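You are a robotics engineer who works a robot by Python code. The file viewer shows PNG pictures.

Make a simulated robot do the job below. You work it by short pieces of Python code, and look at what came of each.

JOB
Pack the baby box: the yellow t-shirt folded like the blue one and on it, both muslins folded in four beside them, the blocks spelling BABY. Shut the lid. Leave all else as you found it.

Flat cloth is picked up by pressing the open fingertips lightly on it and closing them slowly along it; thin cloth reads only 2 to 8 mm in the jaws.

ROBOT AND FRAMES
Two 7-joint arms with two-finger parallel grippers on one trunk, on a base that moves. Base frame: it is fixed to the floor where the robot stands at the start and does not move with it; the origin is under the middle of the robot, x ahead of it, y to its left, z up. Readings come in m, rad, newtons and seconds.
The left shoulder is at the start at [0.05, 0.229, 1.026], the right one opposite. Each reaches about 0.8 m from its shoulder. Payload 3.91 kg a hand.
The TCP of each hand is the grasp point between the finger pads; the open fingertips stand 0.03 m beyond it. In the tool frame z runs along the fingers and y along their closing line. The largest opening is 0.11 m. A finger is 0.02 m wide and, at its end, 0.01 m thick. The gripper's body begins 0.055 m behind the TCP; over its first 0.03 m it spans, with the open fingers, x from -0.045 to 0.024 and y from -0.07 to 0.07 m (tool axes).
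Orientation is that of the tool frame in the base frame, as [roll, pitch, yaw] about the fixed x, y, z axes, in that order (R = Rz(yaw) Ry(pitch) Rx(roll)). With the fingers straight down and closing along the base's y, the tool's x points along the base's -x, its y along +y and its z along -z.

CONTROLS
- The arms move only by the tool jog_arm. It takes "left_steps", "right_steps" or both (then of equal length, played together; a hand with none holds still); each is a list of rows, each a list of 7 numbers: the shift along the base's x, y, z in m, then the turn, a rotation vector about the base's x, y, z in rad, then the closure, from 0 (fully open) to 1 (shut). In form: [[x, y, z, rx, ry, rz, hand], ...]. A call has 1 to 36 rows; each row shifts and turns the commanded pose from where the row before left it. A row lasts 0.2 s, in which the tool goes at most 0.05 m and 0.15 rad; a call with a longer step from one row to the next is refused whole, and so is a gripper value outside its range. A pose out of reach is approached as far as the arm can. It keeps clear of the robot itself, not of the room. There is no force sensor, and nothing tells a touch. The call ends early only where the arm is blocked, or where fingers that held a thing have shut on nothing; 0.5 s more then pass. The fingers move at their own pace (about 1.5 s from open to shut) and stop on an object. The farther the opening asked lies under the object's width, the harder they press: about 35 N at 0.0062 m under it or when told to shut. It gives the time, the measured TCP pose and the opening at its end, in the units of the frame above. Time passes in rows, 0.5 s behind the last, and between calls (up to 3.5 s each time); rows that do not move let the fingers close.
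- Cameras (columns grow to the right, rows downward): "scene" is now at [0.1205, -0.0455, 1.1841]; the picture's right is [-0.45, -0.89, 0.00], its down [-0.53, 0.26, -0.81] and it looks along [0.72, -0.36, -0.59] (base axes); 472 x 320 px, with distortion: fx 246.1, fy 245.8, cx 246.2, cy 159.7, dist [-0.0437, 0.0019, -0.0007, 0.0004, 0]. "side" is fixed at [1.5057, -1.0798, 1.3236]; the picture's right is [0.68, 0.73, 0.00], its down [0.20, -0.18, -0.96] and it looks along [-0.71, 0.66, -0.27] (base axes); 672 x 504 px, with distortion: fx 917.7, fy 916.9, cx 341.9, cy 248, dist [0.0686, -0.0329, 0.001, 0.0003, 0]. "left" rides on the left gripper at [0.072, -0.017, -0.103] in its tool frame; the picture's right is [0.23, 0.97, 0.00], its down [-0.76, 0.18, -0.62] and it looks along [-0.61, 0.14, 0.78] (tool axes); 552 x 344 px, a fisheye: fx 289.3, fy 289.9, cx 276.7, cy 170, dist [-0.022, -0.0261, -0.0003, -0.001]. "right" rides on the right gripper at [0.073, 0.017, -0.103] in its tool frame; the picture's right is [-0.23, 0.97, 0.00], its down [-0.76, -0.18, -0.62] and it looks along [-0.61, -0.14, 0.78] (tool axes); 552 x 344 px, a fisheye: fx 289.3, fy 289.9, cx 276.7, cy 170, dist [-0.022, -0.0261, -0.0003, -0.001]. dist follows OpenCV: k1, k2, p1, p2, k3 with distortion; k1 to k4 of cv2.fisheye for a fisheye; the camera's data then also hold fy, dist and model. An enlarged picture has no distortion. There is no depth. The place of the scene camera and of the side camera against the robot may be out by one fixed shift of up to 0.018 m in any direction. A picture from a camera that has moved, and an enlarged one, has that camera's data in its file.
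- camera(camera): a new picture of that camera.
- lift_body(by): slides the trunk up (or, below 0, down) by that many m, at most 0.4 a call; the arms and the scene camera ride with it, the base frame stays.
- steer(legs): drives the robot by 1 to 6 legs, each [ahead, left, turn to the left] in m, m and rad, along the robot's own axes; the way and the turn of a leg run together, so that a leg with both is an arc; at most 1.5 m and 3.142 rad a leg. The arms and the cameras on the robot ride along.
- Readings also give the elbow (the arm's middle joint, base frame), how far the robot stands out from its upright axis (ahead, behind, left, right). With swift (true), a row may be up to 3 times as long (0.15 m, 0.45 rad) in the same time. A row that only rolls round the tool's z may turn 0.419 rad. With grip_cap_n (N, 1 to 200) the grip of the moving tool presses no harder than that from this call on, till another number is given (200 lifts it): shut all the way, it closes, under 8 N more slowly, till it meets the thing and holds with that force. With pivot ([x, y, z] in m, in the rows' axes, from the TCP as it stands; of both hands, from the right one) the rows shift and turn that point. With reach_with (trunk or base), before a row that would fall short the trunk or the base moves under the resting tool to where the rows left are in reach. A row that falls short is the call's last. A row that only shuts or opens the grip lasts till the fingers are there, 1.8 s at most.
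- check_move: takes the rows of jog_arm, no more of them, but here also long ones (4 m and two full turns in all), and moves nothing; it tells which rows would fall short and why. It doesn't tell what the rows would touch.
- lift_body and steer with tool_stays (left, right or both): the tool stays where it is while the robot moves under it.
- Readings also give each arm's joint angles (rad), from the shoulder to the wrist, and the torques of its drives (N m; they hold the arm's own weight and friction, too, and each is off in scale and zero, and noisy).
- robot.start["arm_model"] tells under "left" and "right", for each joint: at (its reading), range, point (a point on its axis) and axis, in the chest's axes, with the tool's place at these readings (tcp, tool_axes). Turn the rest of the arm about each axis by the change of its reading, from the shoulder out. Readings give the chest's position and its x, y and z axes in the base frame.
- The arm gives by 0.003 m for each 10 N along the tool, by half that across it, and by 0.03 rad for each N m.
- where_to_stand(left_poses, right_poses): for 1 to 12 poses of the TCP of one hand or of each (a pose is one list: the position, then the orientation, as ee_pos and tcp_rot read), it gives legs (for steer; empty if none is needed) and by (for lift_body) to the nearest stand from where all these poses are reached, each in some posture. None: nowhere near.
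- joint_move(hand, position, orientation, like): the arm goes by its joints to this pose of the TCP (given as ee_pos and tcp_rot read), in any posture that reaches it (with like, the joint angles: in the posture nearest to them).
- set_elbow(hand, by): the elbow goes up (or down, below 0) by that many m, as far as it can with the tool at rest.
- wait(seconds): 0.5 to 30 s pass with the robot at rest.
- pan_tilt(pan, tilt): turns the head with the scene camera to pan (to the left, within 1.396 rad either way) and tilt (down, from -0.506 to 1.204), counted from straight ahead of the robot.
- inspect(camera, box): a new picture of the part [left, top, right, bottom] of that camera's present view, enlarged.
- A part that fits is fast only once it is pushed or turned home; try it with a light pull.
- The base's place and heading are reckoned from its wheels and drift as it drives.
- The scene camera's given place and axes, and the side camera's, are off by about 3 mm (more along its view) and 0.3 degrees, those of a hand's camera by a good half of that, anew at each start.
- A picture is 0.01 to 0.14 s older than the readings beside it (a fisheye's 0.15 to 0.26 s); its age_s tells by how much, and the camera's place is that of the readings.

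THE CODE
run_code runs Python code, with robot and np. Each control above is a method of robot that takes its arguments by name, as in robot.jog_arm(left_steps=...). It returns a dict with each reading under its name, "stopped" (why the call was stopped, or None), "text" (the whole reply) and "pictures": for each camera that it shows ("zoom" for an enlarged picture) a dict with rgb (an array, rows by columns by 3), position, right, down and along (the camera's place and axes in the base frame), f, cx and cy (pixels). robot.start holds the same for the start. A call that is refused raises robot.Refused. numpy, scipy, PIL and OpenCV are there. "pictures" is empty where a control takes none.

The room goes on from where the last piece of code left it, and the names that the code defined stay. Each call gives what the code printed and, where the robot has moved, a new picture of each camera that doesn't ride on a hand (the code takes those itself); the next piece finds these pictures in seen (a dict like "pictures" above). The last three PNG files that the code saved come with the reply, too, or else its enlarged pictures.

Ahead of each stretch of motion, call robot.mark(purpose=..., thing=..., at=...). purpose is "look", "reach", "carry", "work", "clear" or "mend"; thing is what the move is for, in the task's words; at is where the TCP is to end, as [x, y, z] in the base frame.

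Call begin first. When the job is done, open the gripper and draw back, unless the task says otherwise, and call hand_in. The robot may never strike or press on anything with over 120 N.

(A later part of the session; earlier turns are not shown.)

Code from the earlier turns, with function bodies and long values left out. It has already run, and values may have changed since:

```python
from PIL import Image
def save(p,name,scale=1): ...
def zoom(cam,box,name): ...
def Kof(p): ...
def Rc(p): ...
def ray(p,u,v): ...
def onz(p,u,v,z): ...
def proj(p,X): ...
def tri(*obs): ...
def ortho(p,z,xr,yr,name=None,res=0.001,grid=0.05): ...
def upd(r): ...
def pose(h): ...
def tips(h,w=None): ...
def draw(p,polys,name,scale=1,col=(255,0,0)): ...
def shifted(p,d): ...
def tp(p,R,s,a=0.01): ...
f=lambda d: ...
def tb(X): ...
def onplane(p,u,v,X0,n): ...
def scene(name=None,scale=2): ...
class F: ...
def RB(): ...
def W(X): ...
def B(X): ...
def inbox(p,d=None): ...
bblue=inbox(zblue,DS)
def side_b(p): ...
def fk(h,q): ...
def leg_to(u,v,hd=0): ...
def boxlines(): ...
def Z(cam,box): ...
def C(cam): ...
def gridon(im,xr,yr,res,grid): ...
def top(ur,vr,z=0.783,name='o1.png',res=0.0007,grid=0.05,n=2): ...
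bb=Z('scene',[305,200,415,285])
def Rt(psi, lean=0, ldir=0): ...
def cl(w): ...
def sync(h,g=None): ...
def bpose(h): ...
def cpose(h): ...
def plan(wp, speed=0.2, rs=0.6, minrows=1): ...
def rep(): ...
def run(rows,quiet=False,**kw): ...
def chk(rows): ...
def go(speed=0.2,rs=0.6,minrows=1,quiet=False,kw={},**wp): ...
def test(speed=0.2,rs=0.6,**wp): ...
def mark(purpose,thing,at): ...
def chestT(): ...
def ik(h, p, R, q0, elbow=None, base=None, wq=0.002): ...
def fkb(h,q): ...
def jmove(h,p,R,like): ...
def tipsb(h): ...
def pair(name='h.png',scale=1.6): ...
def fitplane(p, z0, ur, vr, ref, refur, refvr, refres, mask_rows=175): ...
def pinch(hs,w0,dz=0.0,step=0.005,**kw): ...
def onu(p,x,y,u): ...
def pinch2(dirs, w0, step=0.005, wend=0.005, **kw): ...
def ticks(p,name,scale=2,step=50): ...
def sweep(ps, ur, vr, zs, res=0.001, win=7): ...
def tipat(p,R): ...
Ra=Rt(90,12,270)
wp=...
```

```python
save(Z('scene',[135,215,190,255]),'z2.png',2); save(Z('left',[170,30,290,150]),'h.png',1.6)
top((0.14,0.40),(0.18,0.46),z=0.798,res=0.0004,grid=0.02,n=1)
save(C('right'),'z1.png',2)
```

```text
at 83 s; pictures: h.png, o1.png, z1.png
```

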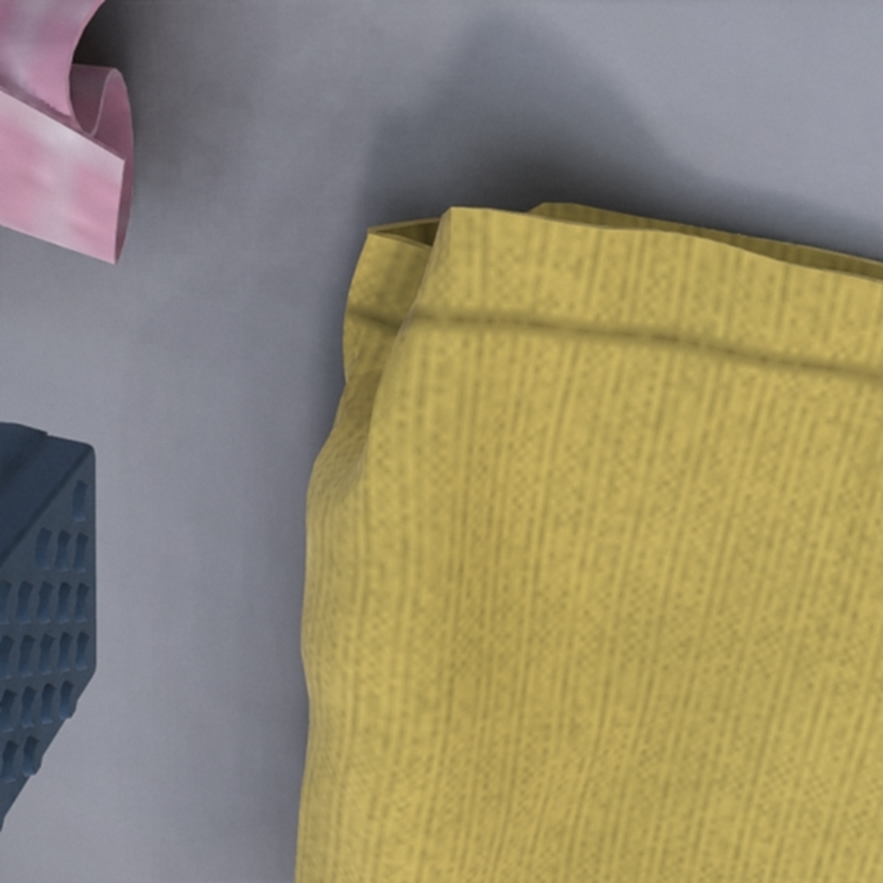

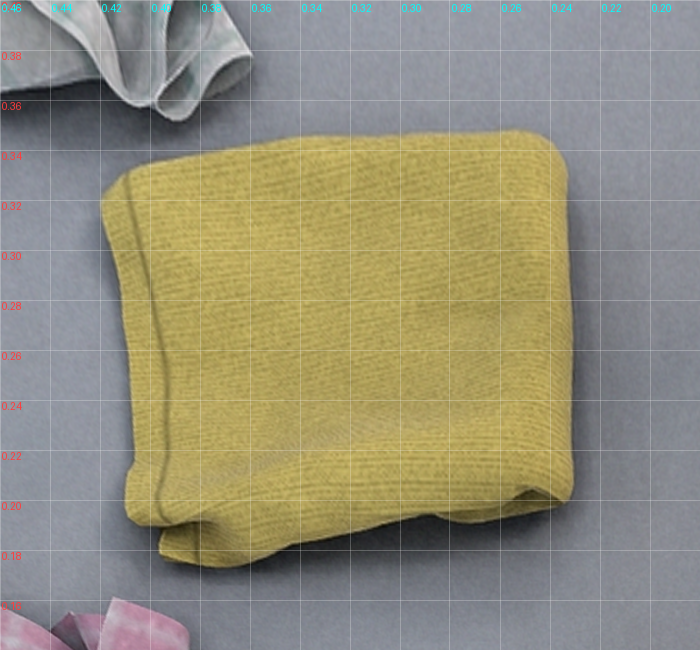

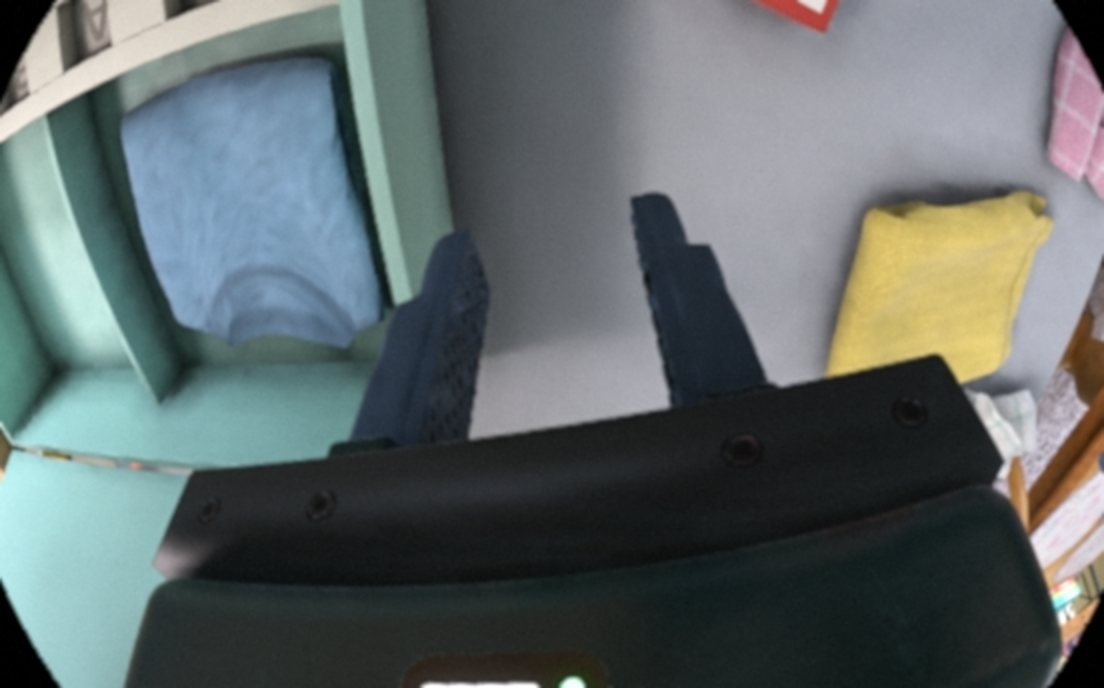

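```python
HR4=C('right'); zr4=Z('right',[40,10,215,190])
bbs=dict(bb); bbs['position']=bb['position']  # same box coordinates (frame and shift moved together)
ticks(zr4,'z1.png',2)
for z in(0.80,):
    a=ortho(zr4,z,(0.06,0.32),(-0.24,0.0),None,0.0005,0); b=ortho(bb,z,(0.06,0.32),(-0.24,0.0),None,0.0005,0); c=ortho(bblue,z,(0.06,0.32),(-0.24,0.0),None,0.0005,0)
    Image.fromarray(np.concatenate([np.array(gridon(x,(0.06,0.32),(-0.24,0.0),0.0005,0.02)) for x in(a,b)],1)).save('o1.png')
```

```text
at 83 s; pictures: z1.png, o1.png
```

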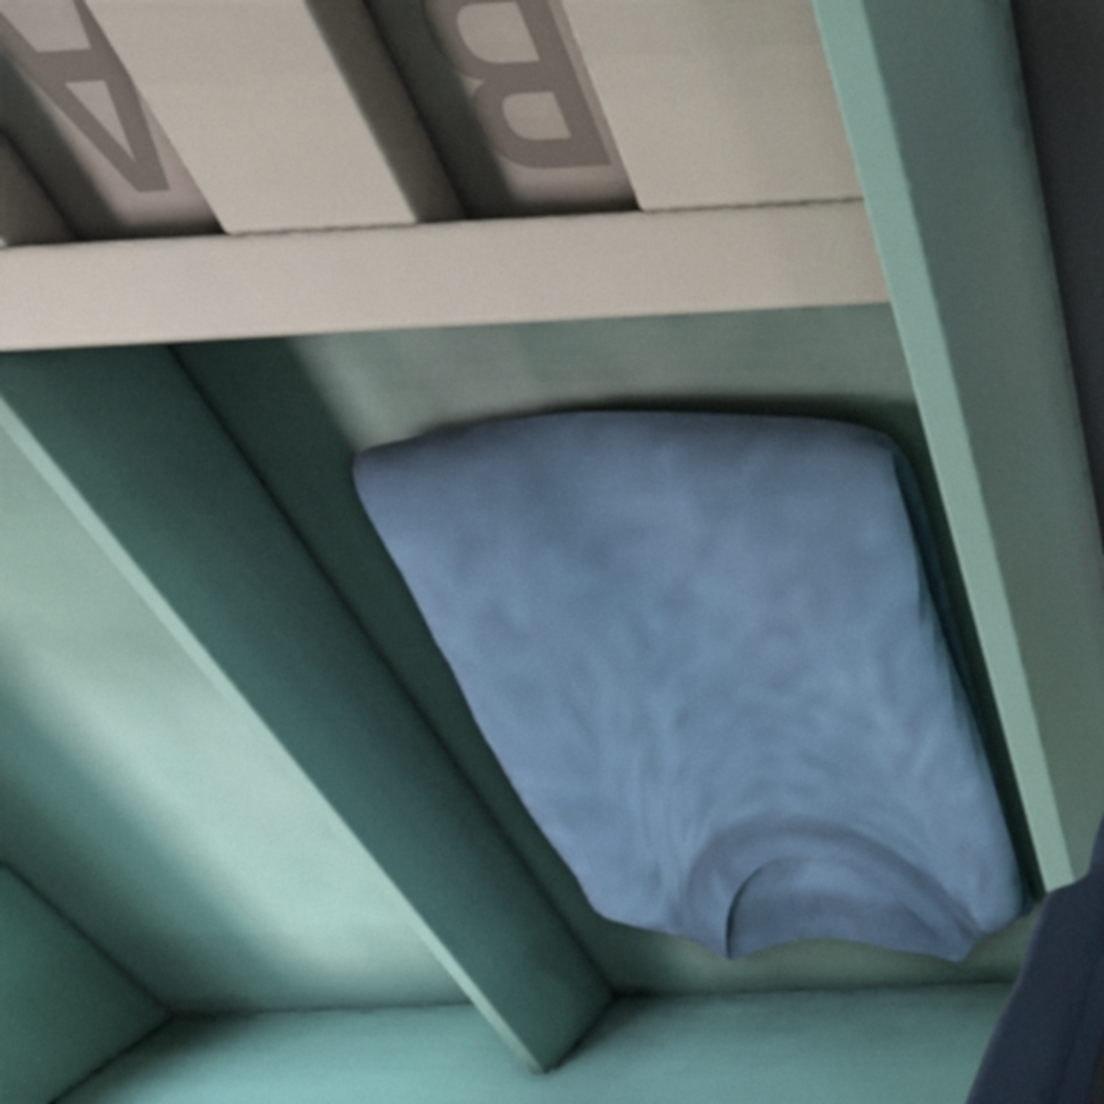

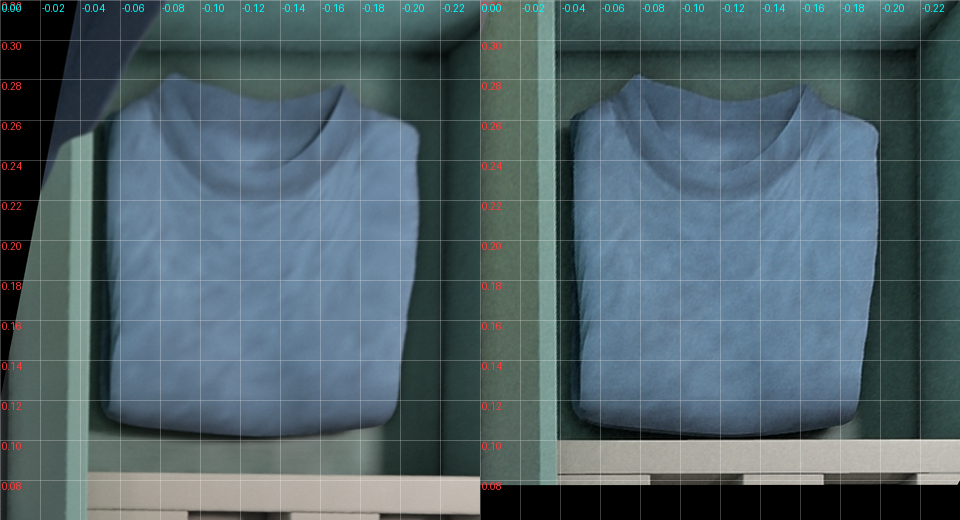

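```python
mark('reach','yellow t-shirt',(0.270,0.243,0.822))
wp=dict(right=[((0.235,0.19,0.91),Rt(183),cl(0.031)),((0.270,0.242,0.875),Rt(180)),((0.270,0.243,0.852),)])
if 'every row' in test(**wp):
    go(speed=[0.2,0.15,0.08],**wp); h=C('right'); save(h,'h.png',2); ortho(h,0.80,(0.16,0.38),(0.16,0.42),'o1.png',res=0.0004,grid=0.02); save(Z('side',[540,270,672,390]),'z1.png')
```

```text
7 rows: every row is in reach
left at [0.2398 0.4308 0.9601] err mm [-0.2  0.8  0.1] rot 0.006 w 0.11 elbow [-0.003  0.617  1.195] q [ 1.52  0.95 -1.68  1.62  1.6  -1.37 -0.82] tq [10.37, 0.84, 7.21, -1.14, -0.06, 0.02, -0.22]
right at [0.2708 0.2429 0.8516] err mm [ 0.8 -0.1 -0.4] rot 0.006 w 0.031 elbow [0.076 0.024 1.109] q [ 1.23 -0.28 -1.56  0.6   1.3  -1.36  0.91] tq [16.05, -1.92, 2.31, 2.78, -0.07, -0.02, 0.12]
at 85 s; pictures: scene, side, h.png, o1.png, z1.png
```

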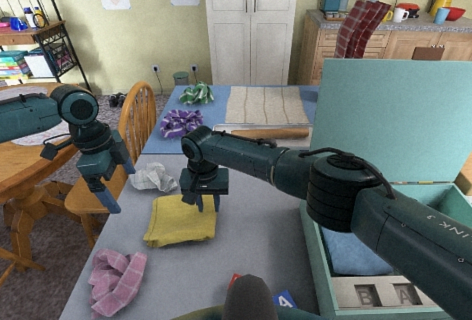

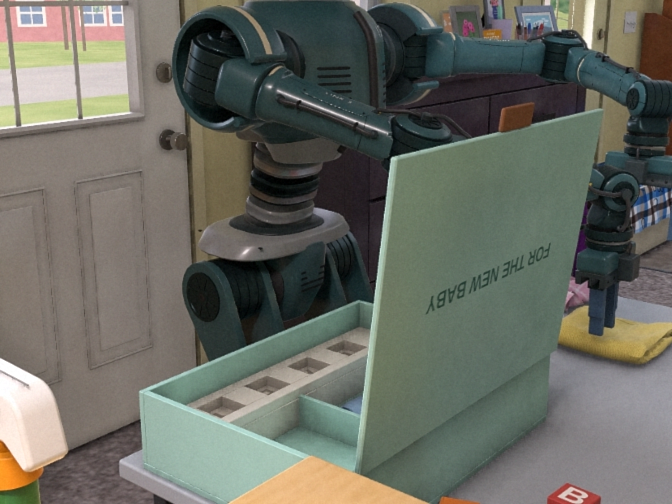

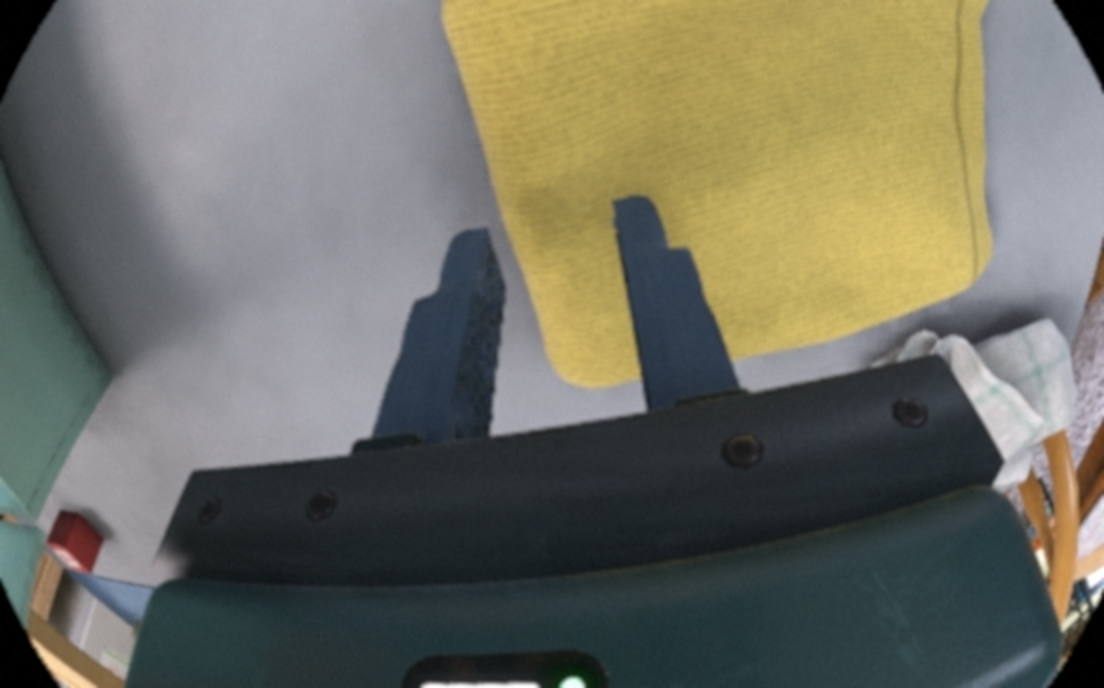

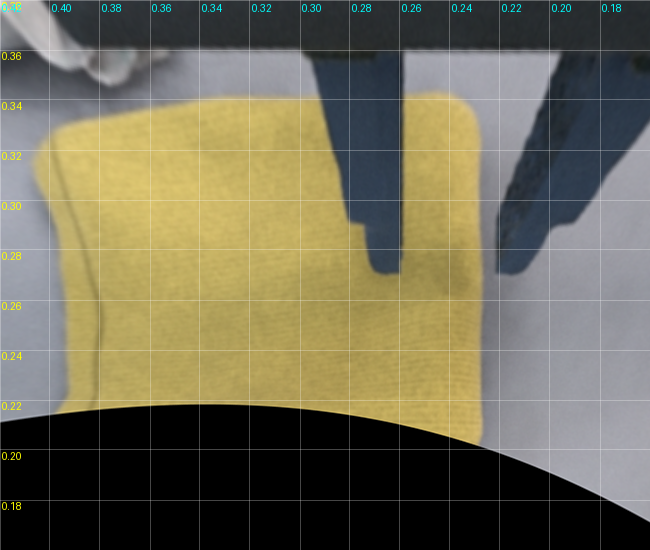

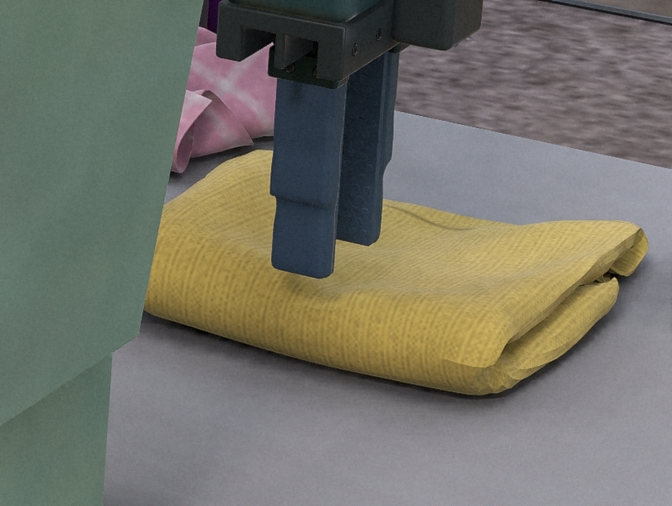

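```python
go(right=[((0.267,0.240,0.838),),((0.267,0.240,0.820),)],speed=0.04)
a=C('right'); sa_=Z('side',[540,270,672,390])
save(a,'h.png',2); save(sa_,'z1.png')
```

```text
left at [0.2396 0.4307 0.9603] err mm [-0.4  0.7  0.3] rot 0.006 w 0.11 elbow [-0.003  0.617  1.195] q [ 1.52  0.95 -1.68  1.62  1.6  -1.37 -0.82] tq [10.83, 0.41, 6.83, -1.34, -0.04, 0.08, -0.21]
right at [0.2674 0.2397 0.821 ] err mm [ 0.4 -0.3  1. ] rot 0.004 w 0.031 elbow [0.068 0.03  1.094] q [ 1.17 -0.31 -1.56  0.52  1.27 -1.31  0.87] tq [14.34, -3.2, 2.33, 2.25, 0.01, 0.0, 0.01]
at 87 s; pictures: scene, side, h.png, z1.png
```

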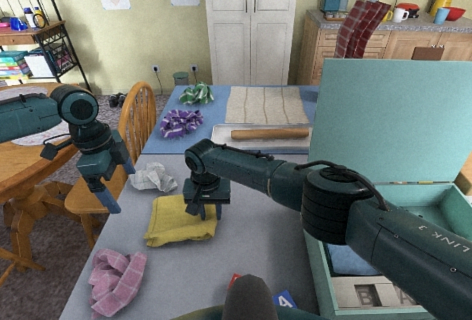

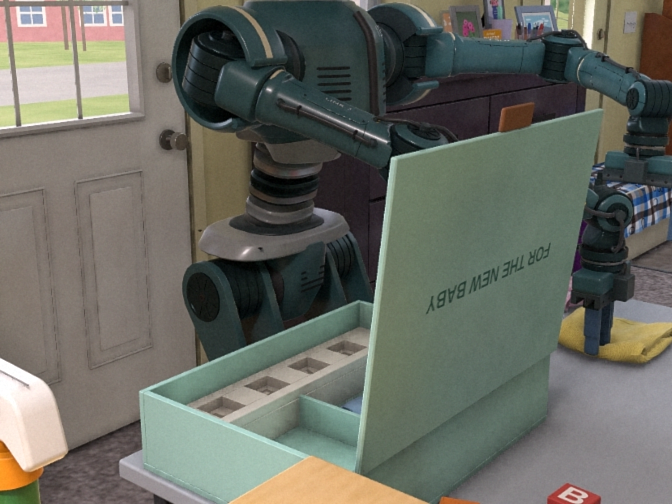

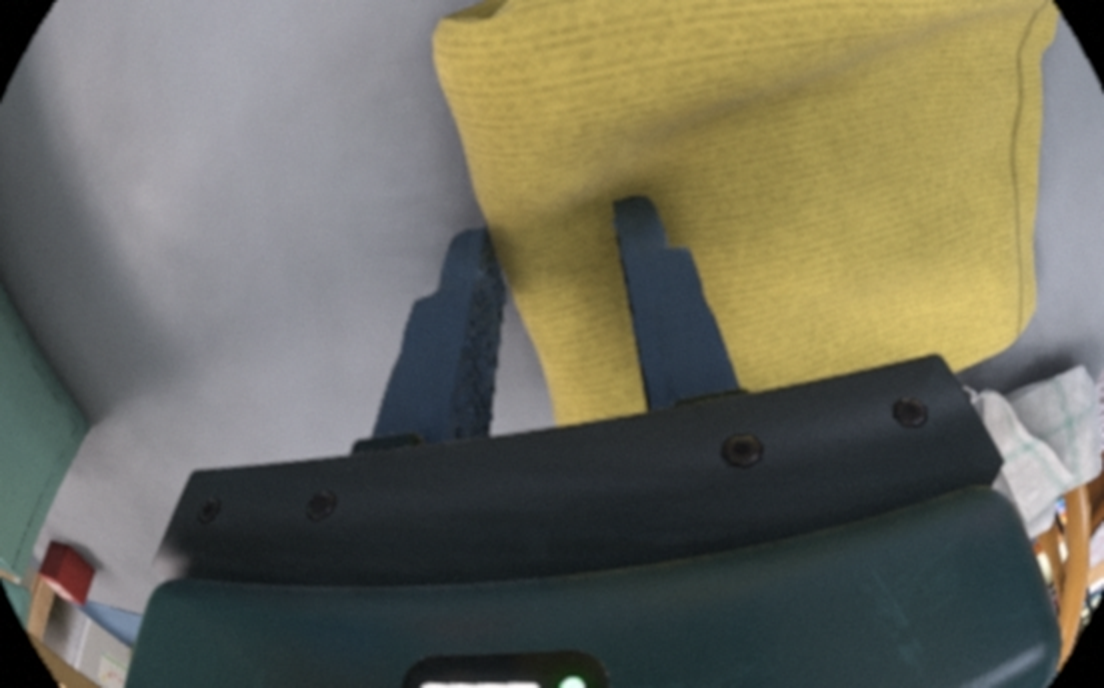

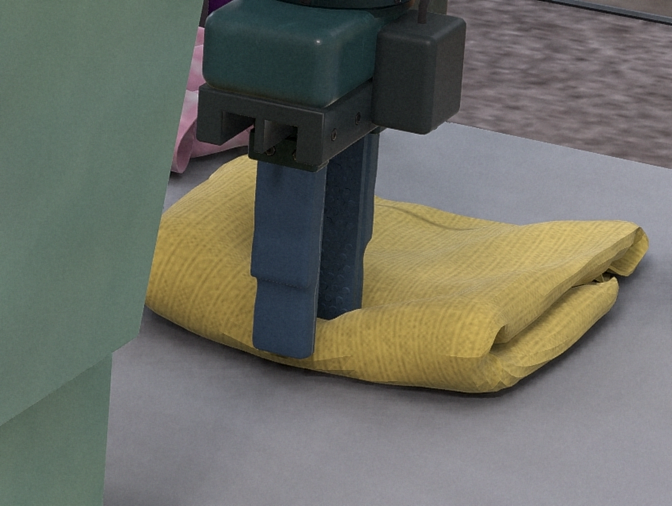

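```python
mark('carry','yellow t-shirt',(0.25,0.27,1.0))
d=RB()@np.array([0,0.0012,0])
run({'right':np.array([list(d+[0,0,-0.0002])+[0,0,0,cl(w)] for w in(0.027,0.023,0.019,0.015,0.011)]+[[0,0,0,0,0,0,1.]]*2)})
a=C('right'); s1=Z('side',[540,250,672,390])
go(right=[((0.264,0.25,0.85),),((0.258,0.262,0.90),)],speed=0.08)
b=C('right'); s2=Z('side',[540,250,672,390])
save({'rgb':np.concatenate([a['rgb'],b['rgb']],0)},'h.png',1.6); save({'rgb':np.concatenate([s1['rgb'],s2['rgb']],0)},'z1.png')
```

```text
left at [0.2395 0.4306 0.9604] err mm [-0.5  0.6  0.4] rot 0.006 w 0.11 elbow [-0.003  0.617  1.195] q [ 1.52  0.95 -1.68  1.62  1.6  -1.37 -0.82] tq [10.77, 0.63, 7.45, -1.4, -0.04, 0.03, -0.14]
right at [0.2676 0.2457 0.8202] err mm [ 0.6 -0.3  1.2] rot 0.006 w 0.0046 elbow [0.061 0.047 1.096] q [ 1.17 -0.36 -1.56  0.44  1.27 -1.3   0.83] tq [13.71, -3.68, 1.38, 2.87, 0.16, 0.35, 0.11]
left at [0.2397 0.4309 0.9602] err mm [-0.3  0.9  0.2] rot 0.004 w 0.11 elbow [-0.003  0.617  1.194] q [ 1.52  0.95 -1.68  1.62  1.6  -1.38 -0.82] tq [10.75, 0.26, 6.74, -1.42, -0.11, 0.04, -0.15]
right at [0.2579 0.2621 0.9002] err mm [-0.1  0.1  0.2] rot 0.003 w 0.0045 elbow [0.085 0.02  1.132] q [ 1.32 -0.27 -1.55  0.74  1.34 -1.45  1.01] tq [16.13, -2.37, 3.28, 1.74, 0.06, -0.13, 0.07]
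at 91 s; pictures: scene, side, h.png, z1.png
```

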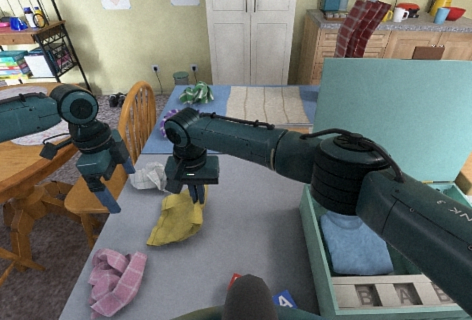

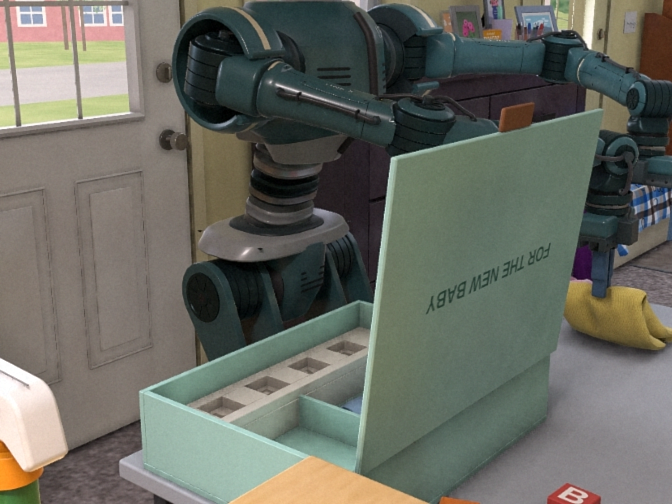

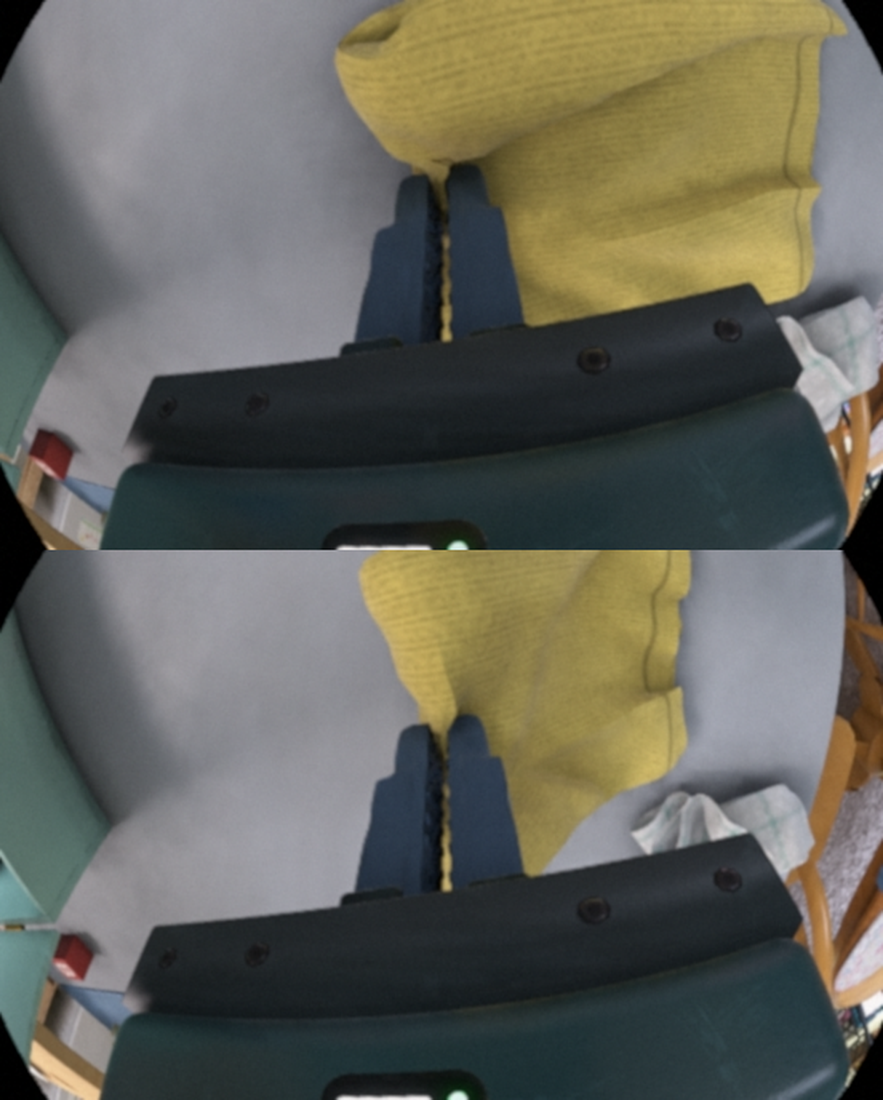

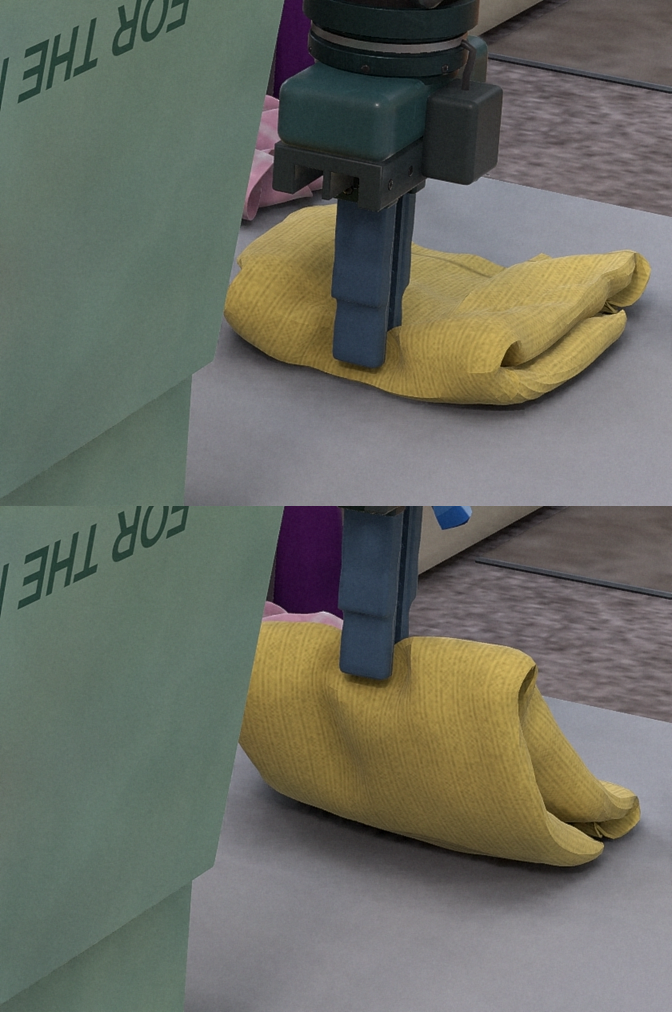

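```python
mark('carry','yellow t-shirt',(0.2,0.08,1.10))
wp=dict(right=[((0.25,0.285,0.97),),((0.24,0.27,1.04),Rt(190)),((0.215,0.18,1.09),Rt(225)),((0.20,0.08,1.10),Rt(262))])
if 'every row' in test(**wp):
    go(speed=[0.1,0.1,0.14,0.14],rs=0.5,**wp); pair(); scene('s.png')
```

```text
15 rows: every row is in reach
left at [0.2397 0.4309 0.9601] err mm [-0.3  0.9  0.1] rot 0.004 w 0.11 elbow [-0.003  0.617  1.194] q [ 1.52  0.95 -1.68  1.62  1.6  -1.38 -0.82] tq [10.54, 0.31, 7.05, -0.98, 0.0, 0.06, -0.19]
right at [0.2001 0.0803 1.0995] err mm [ 0.1  0.3 -0.5] rot 0.002 w 0.004 elbow [ 0.091 -0.192  1.225] q [ 1.62  0.43 -1.37  1.67  1.64 -1.78 -0.18] tq [15.69, -0.09, 5.53, 0.04, 0.07, -0.17, 0.07]
at 96 s; pictures: scene, side, h.png, s.png
```

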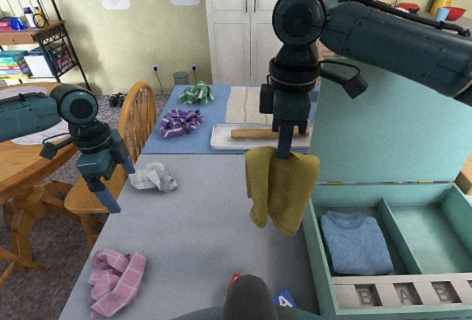

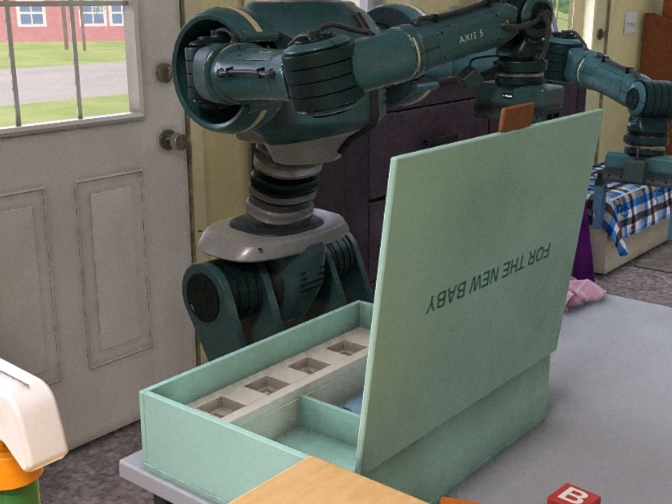

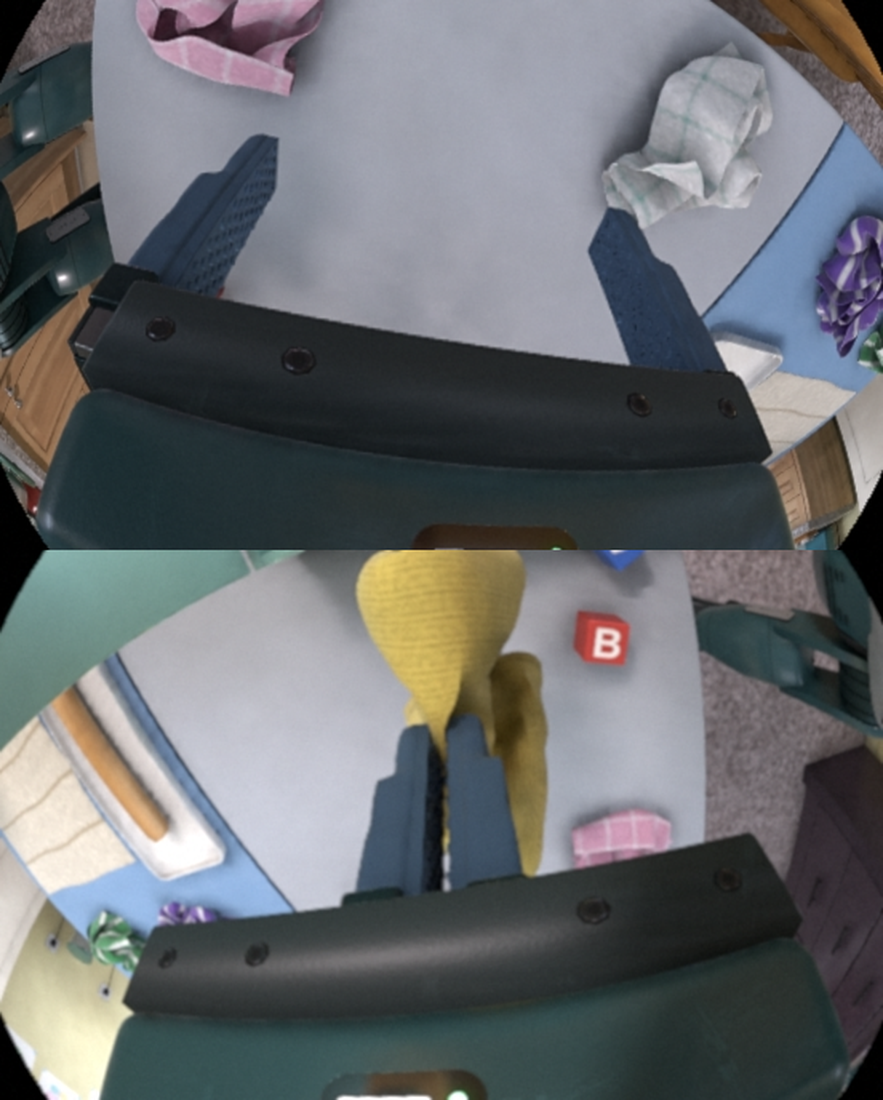

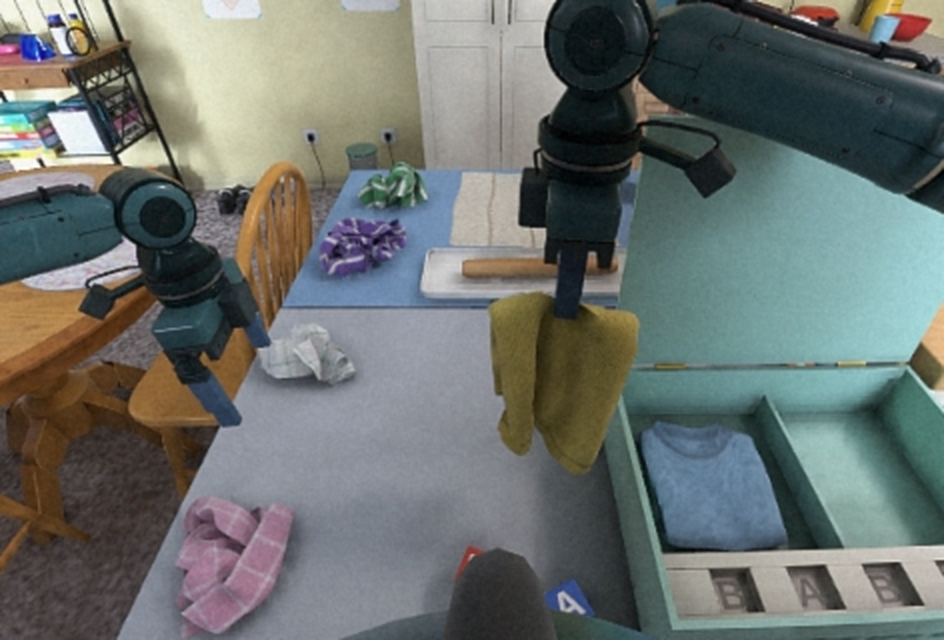

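```python
zs_=Z('scene',[225,135,340,245]); save(zs_,'z1.png',2.4)
zr_=Z('right',[190,0,380,220]); save(zr_,'z2.png',1.6)
print(onu(C('scene'),580/2,472/2,0.17),onu(C('scene'),520/2,454/2,0.17))
```

```text
[0.17  0.05  0.855] [0.17  0.12  0.891]
at 98 s; pictures: z1.png, z2.png
```

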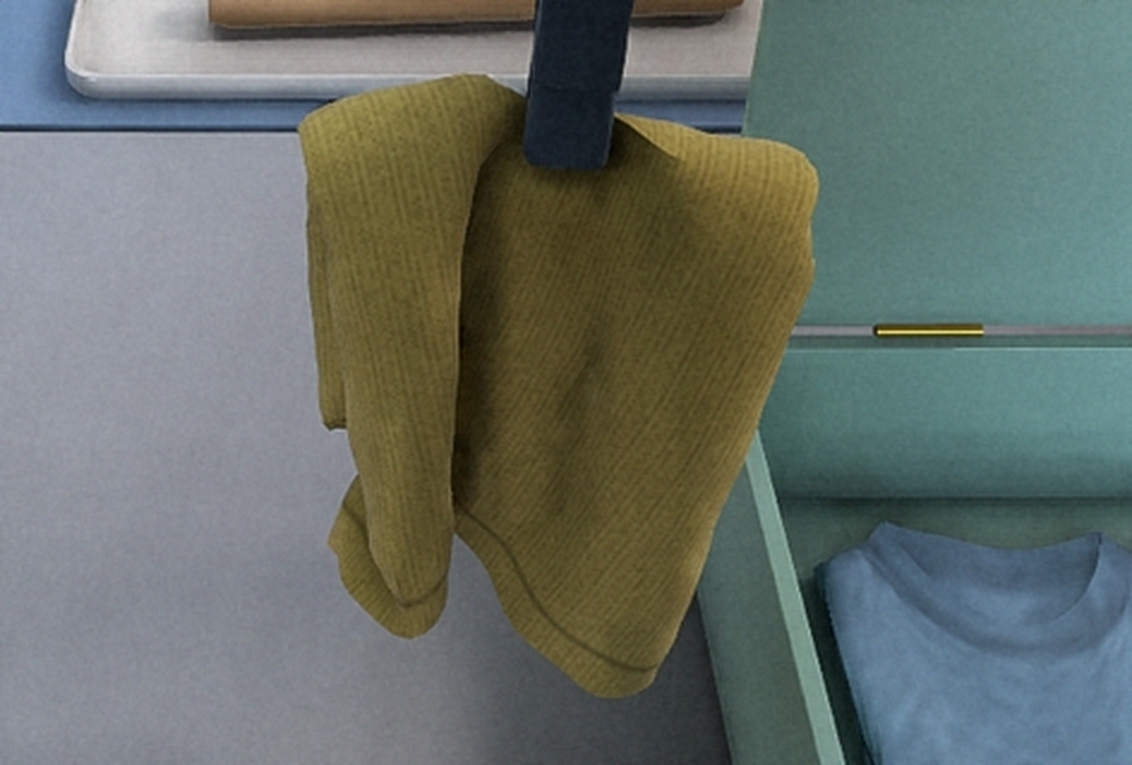

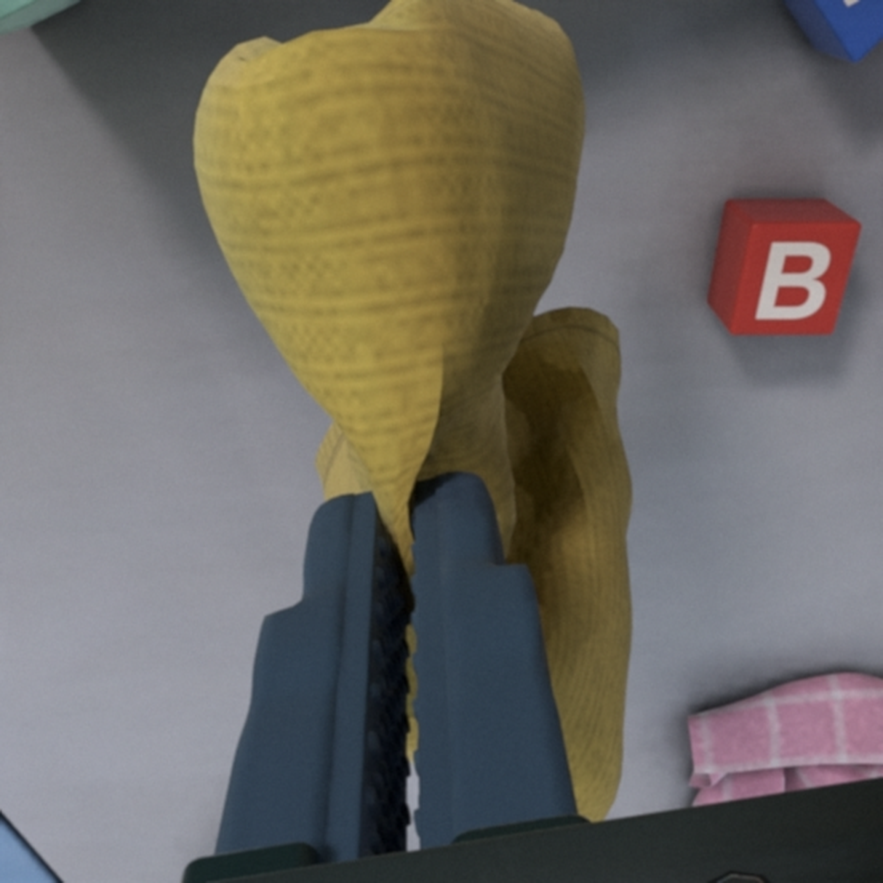

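```python
print('flute end',tri((zs_,410/2.4,637/2.4),(zr_,575/1.6,310/1.6)))
zr2=Z('right',[200,0,360,60]); save(zr2,'z2.png',1.6)
print(onu(zr_,322/1.6,455/1.6,0.2),onz(zr_,322/1.6,455/1.6,0.90))
save(C('left'),'z1.png',2)
```

```text
flute end (array([0.1598, 0.117 , 0.902 ]), [0.0038, 0.0038])
[0.2   0.054 1.093] [0.24743572 0.12896045 0.9       ]
at 98 s; pictures: z2.png, z1.png
```

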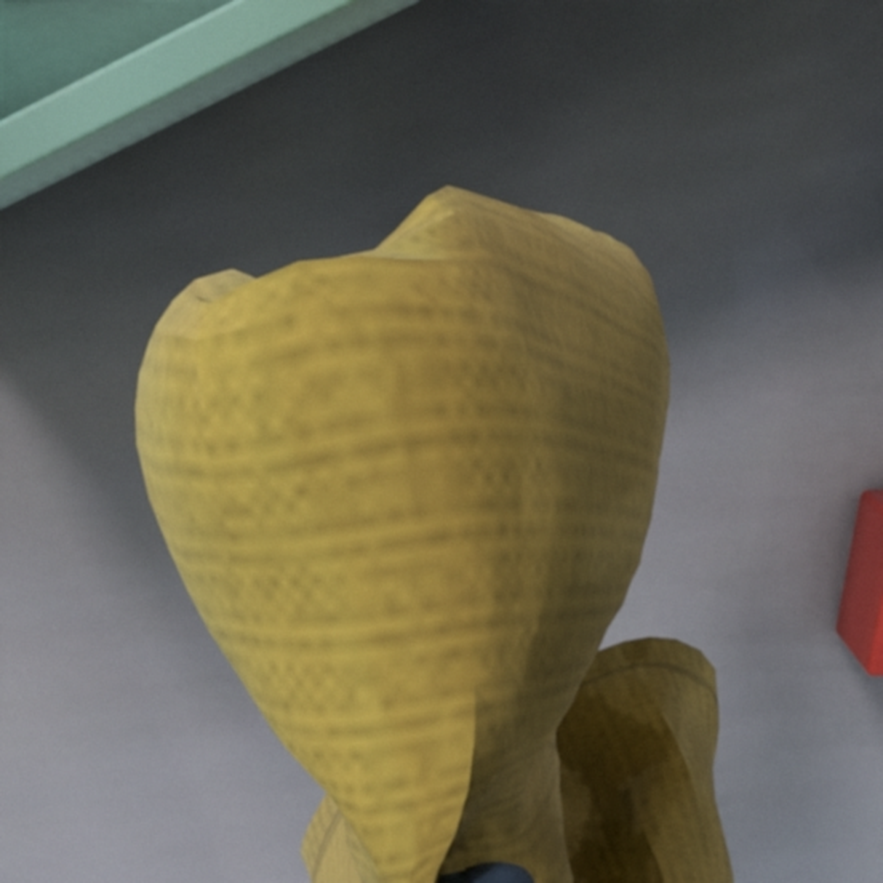

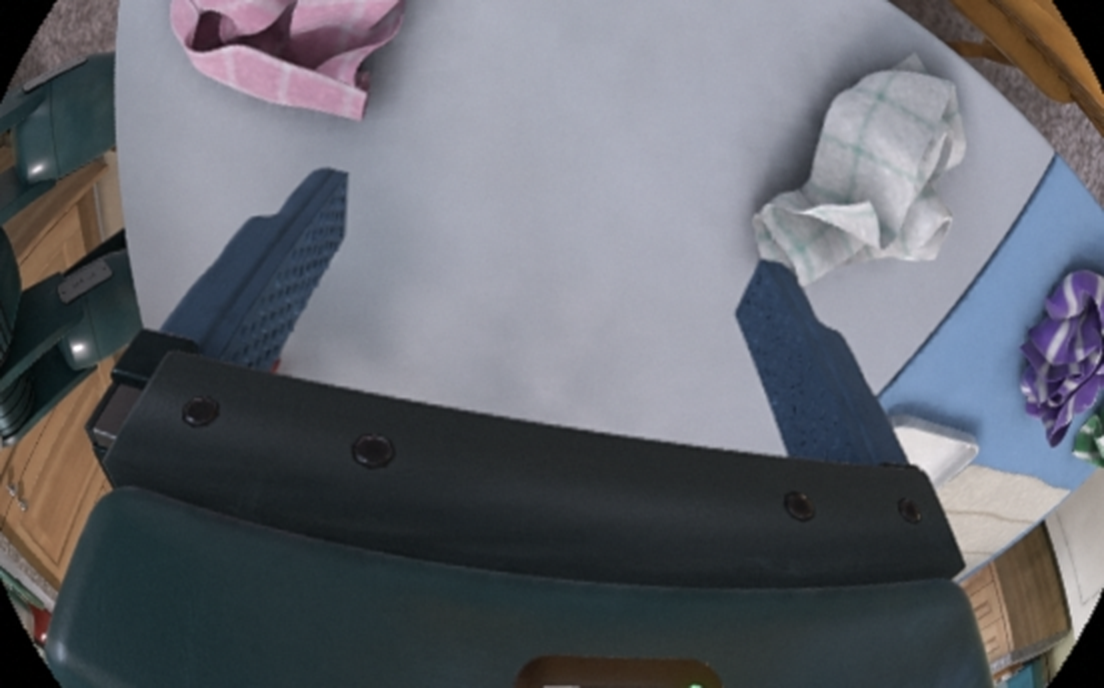

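```python
VB=-0.127
mark('carry','yellow t-shirt',(0.11,VB,0.865))
R1=Rt(270,15,180);R2=Rt(270,40,180)
wp=dict(right=[((0.195,0.0,1.12),Rt(268,4,180)),(tipat((0.195,VB+0.01,1.09),R1),R1),(tipat((0.205,VB,1.05),Rt(270,28,180)),Rt(270,28,180)),(tipat((0.225,VB,1.012),R2),R2)])
if 'every row' in test(**wp):
    go(speed=0.11,rs=0.4,**wp); zr_=C('right'); save(zr_,'h.png',2); zs_=Z('scene',[290,130,440,290]); save(zs_,'z1.png',2); save(Z('side',[260,300,400,470]),'z2.png')
```

```text
9 rows: every row is in reach
left at [0.2397 0.4308 0.9601] err mm [-0.3  0.8  0.1] rot 0.006 w 0.11 elbow [-0.003  0.617  1.194] q [ 1.52  0.95 -1.68  1.62  1.6  -1.37 -0.82] tq [10.39, 0.04, 7.13, -1.18, -0.12, -0.02, -0.11]
right at [ 0.2054 -0.1265  1.0353] err mm [-0.3  0.5  0.3] rot 0.004 w 0.0039 elbow [-0.089 -0.372  1.181] q [ 1.31  1.26 -1.38  2.3   0.85 -1.24 -0.44] tq [9.35, 2.86, 5.22, 2.08, -0.55, 0.3, 0.03]
at 102 s; pictures: scene, side, h.png, z1.png, z2.png
```

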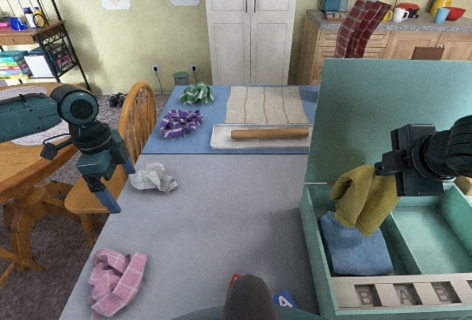

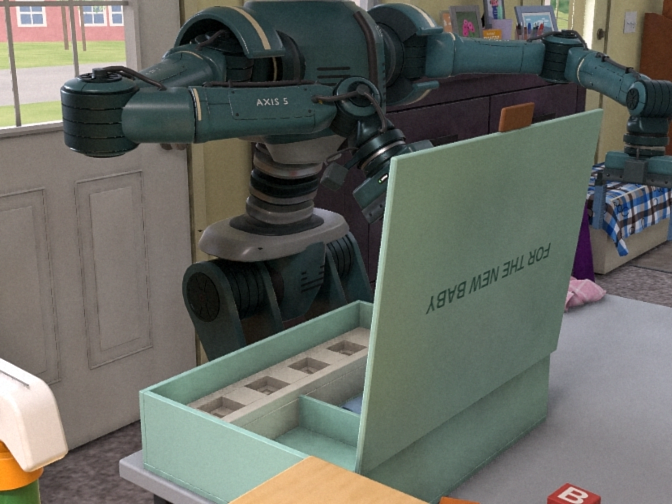

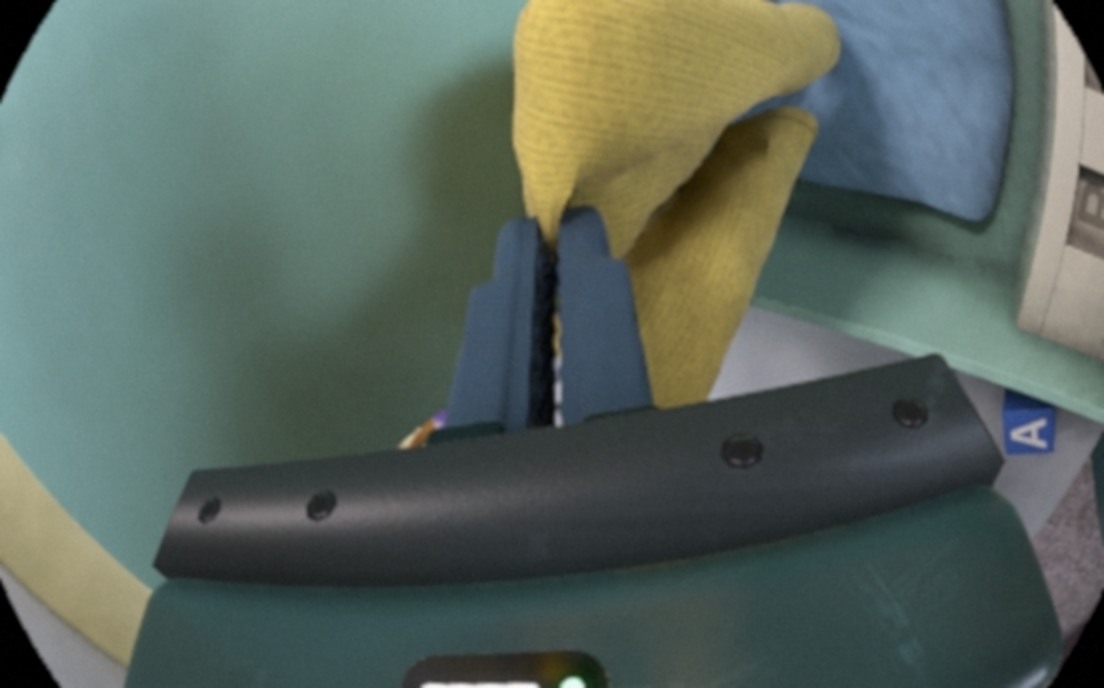

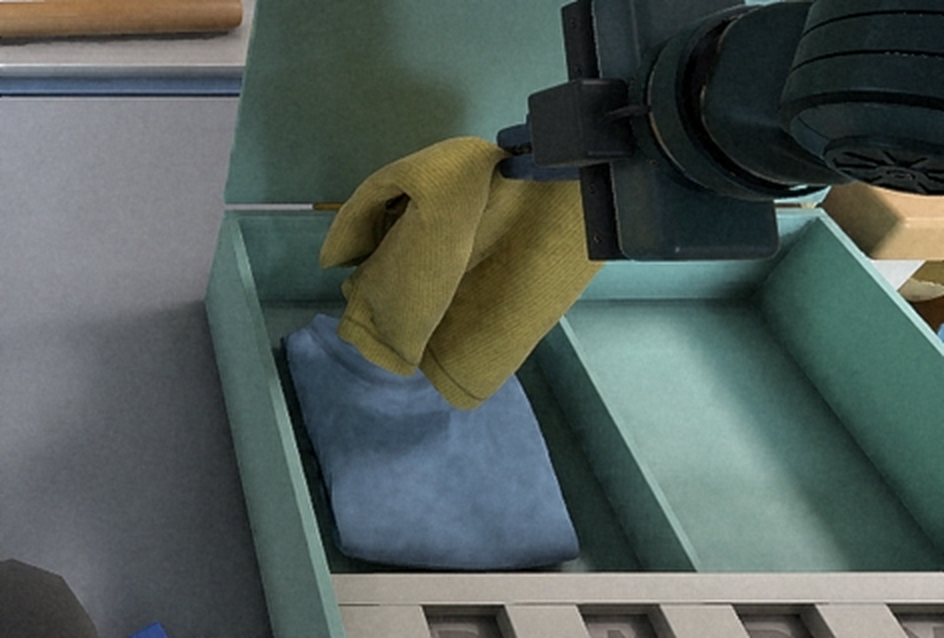

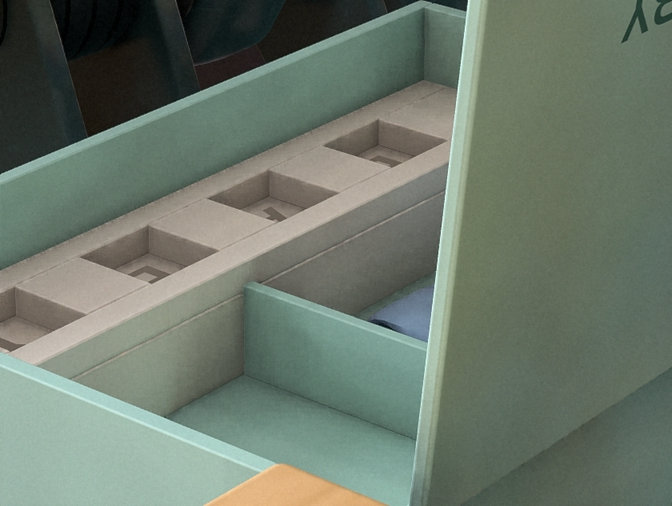

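```python
print('flute end',tri((zs_,412/2,376/2),(zr_,812/2,115/2)))
print('right corner',tri((zs_,465/2,409/2),(zr_,838/2,40/2)))
for z in(0.85,0.87): print('left shoulder',onz(zs_,322/2,267/2,z),'left hem',onz(zs_,338/2,335/2,z))
```

```text
flute end (array([ 0.207 , -0.1084,  0.839 ]), [0.0019, 0.0019])
right corner (array([ 0.1961, -0.1441,  0.8188]), [0.002, 0.002])
left shoulder [ 0.28373    -0.06969269  0.85      ] left hem [ 0.22786813 -0.06567699  0.85      ]
left shoulder [ 0.26713274 -0.06096644  0.87      ] left hem [ 0.21349408 -0.05711056  0.87      ]
at 102 s; pictures: none, as the robot has not moved
```

```python
def tp_(u,z,lean,v=VB): R=Rt(270,lean,180); return (tipat((u,v,z),R),R)
go(right=[tp_(0.255,1.018,40),tp_(0.283,1.016,40)],speed=0.06,quiet=True)
zs_=Z('scene',[290,130,440,290]); a=C('right')
go(right=[tp_(0.278,0.999,40),tp_(0.25,0.988,40),tp_(0.21,0.972,38),tp_(0.172,0.948,34)],speed=0.06)
zs2=Z('scene',[290,130,440,290]); b=C('right')
save({'rgb':np.concatenate([a['rgb'],b['rgb']],0)},'h.png',1.6); save({'rgb':np.concatenate([zs_['rgb'],zs2['rgb']],0)},'z1.png',1.8)
```

```text
left at [0.2397 0.4308 0.9602] err mm [-0.3  0.8  0.2] rot 0.004 w 0.11 elbow [-0.003  0.617  1.195] q [ 1.52  0.95 -1.68  1.62  1.6  -1.37 -0.82] tq [11.04, 0.12, 6.56, -1.12, -0.11, 0.02, -0.12]
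right at [ 0.1553 -0.1271  0.9736] err mm [ 0.1 -0.1  0.7] rot 0.002 w 0.0039 elbow [-0.111 -0.378  1.173] q [ 1.18  1.33 -1.46  2.39  0.74 -1.19 -0.36] tq [8.2, 2.94, 4.86, 2.07, -0.45, 0.04, 0.06]
at 109 s; pictures: scene, side, h.png, z1.png
```

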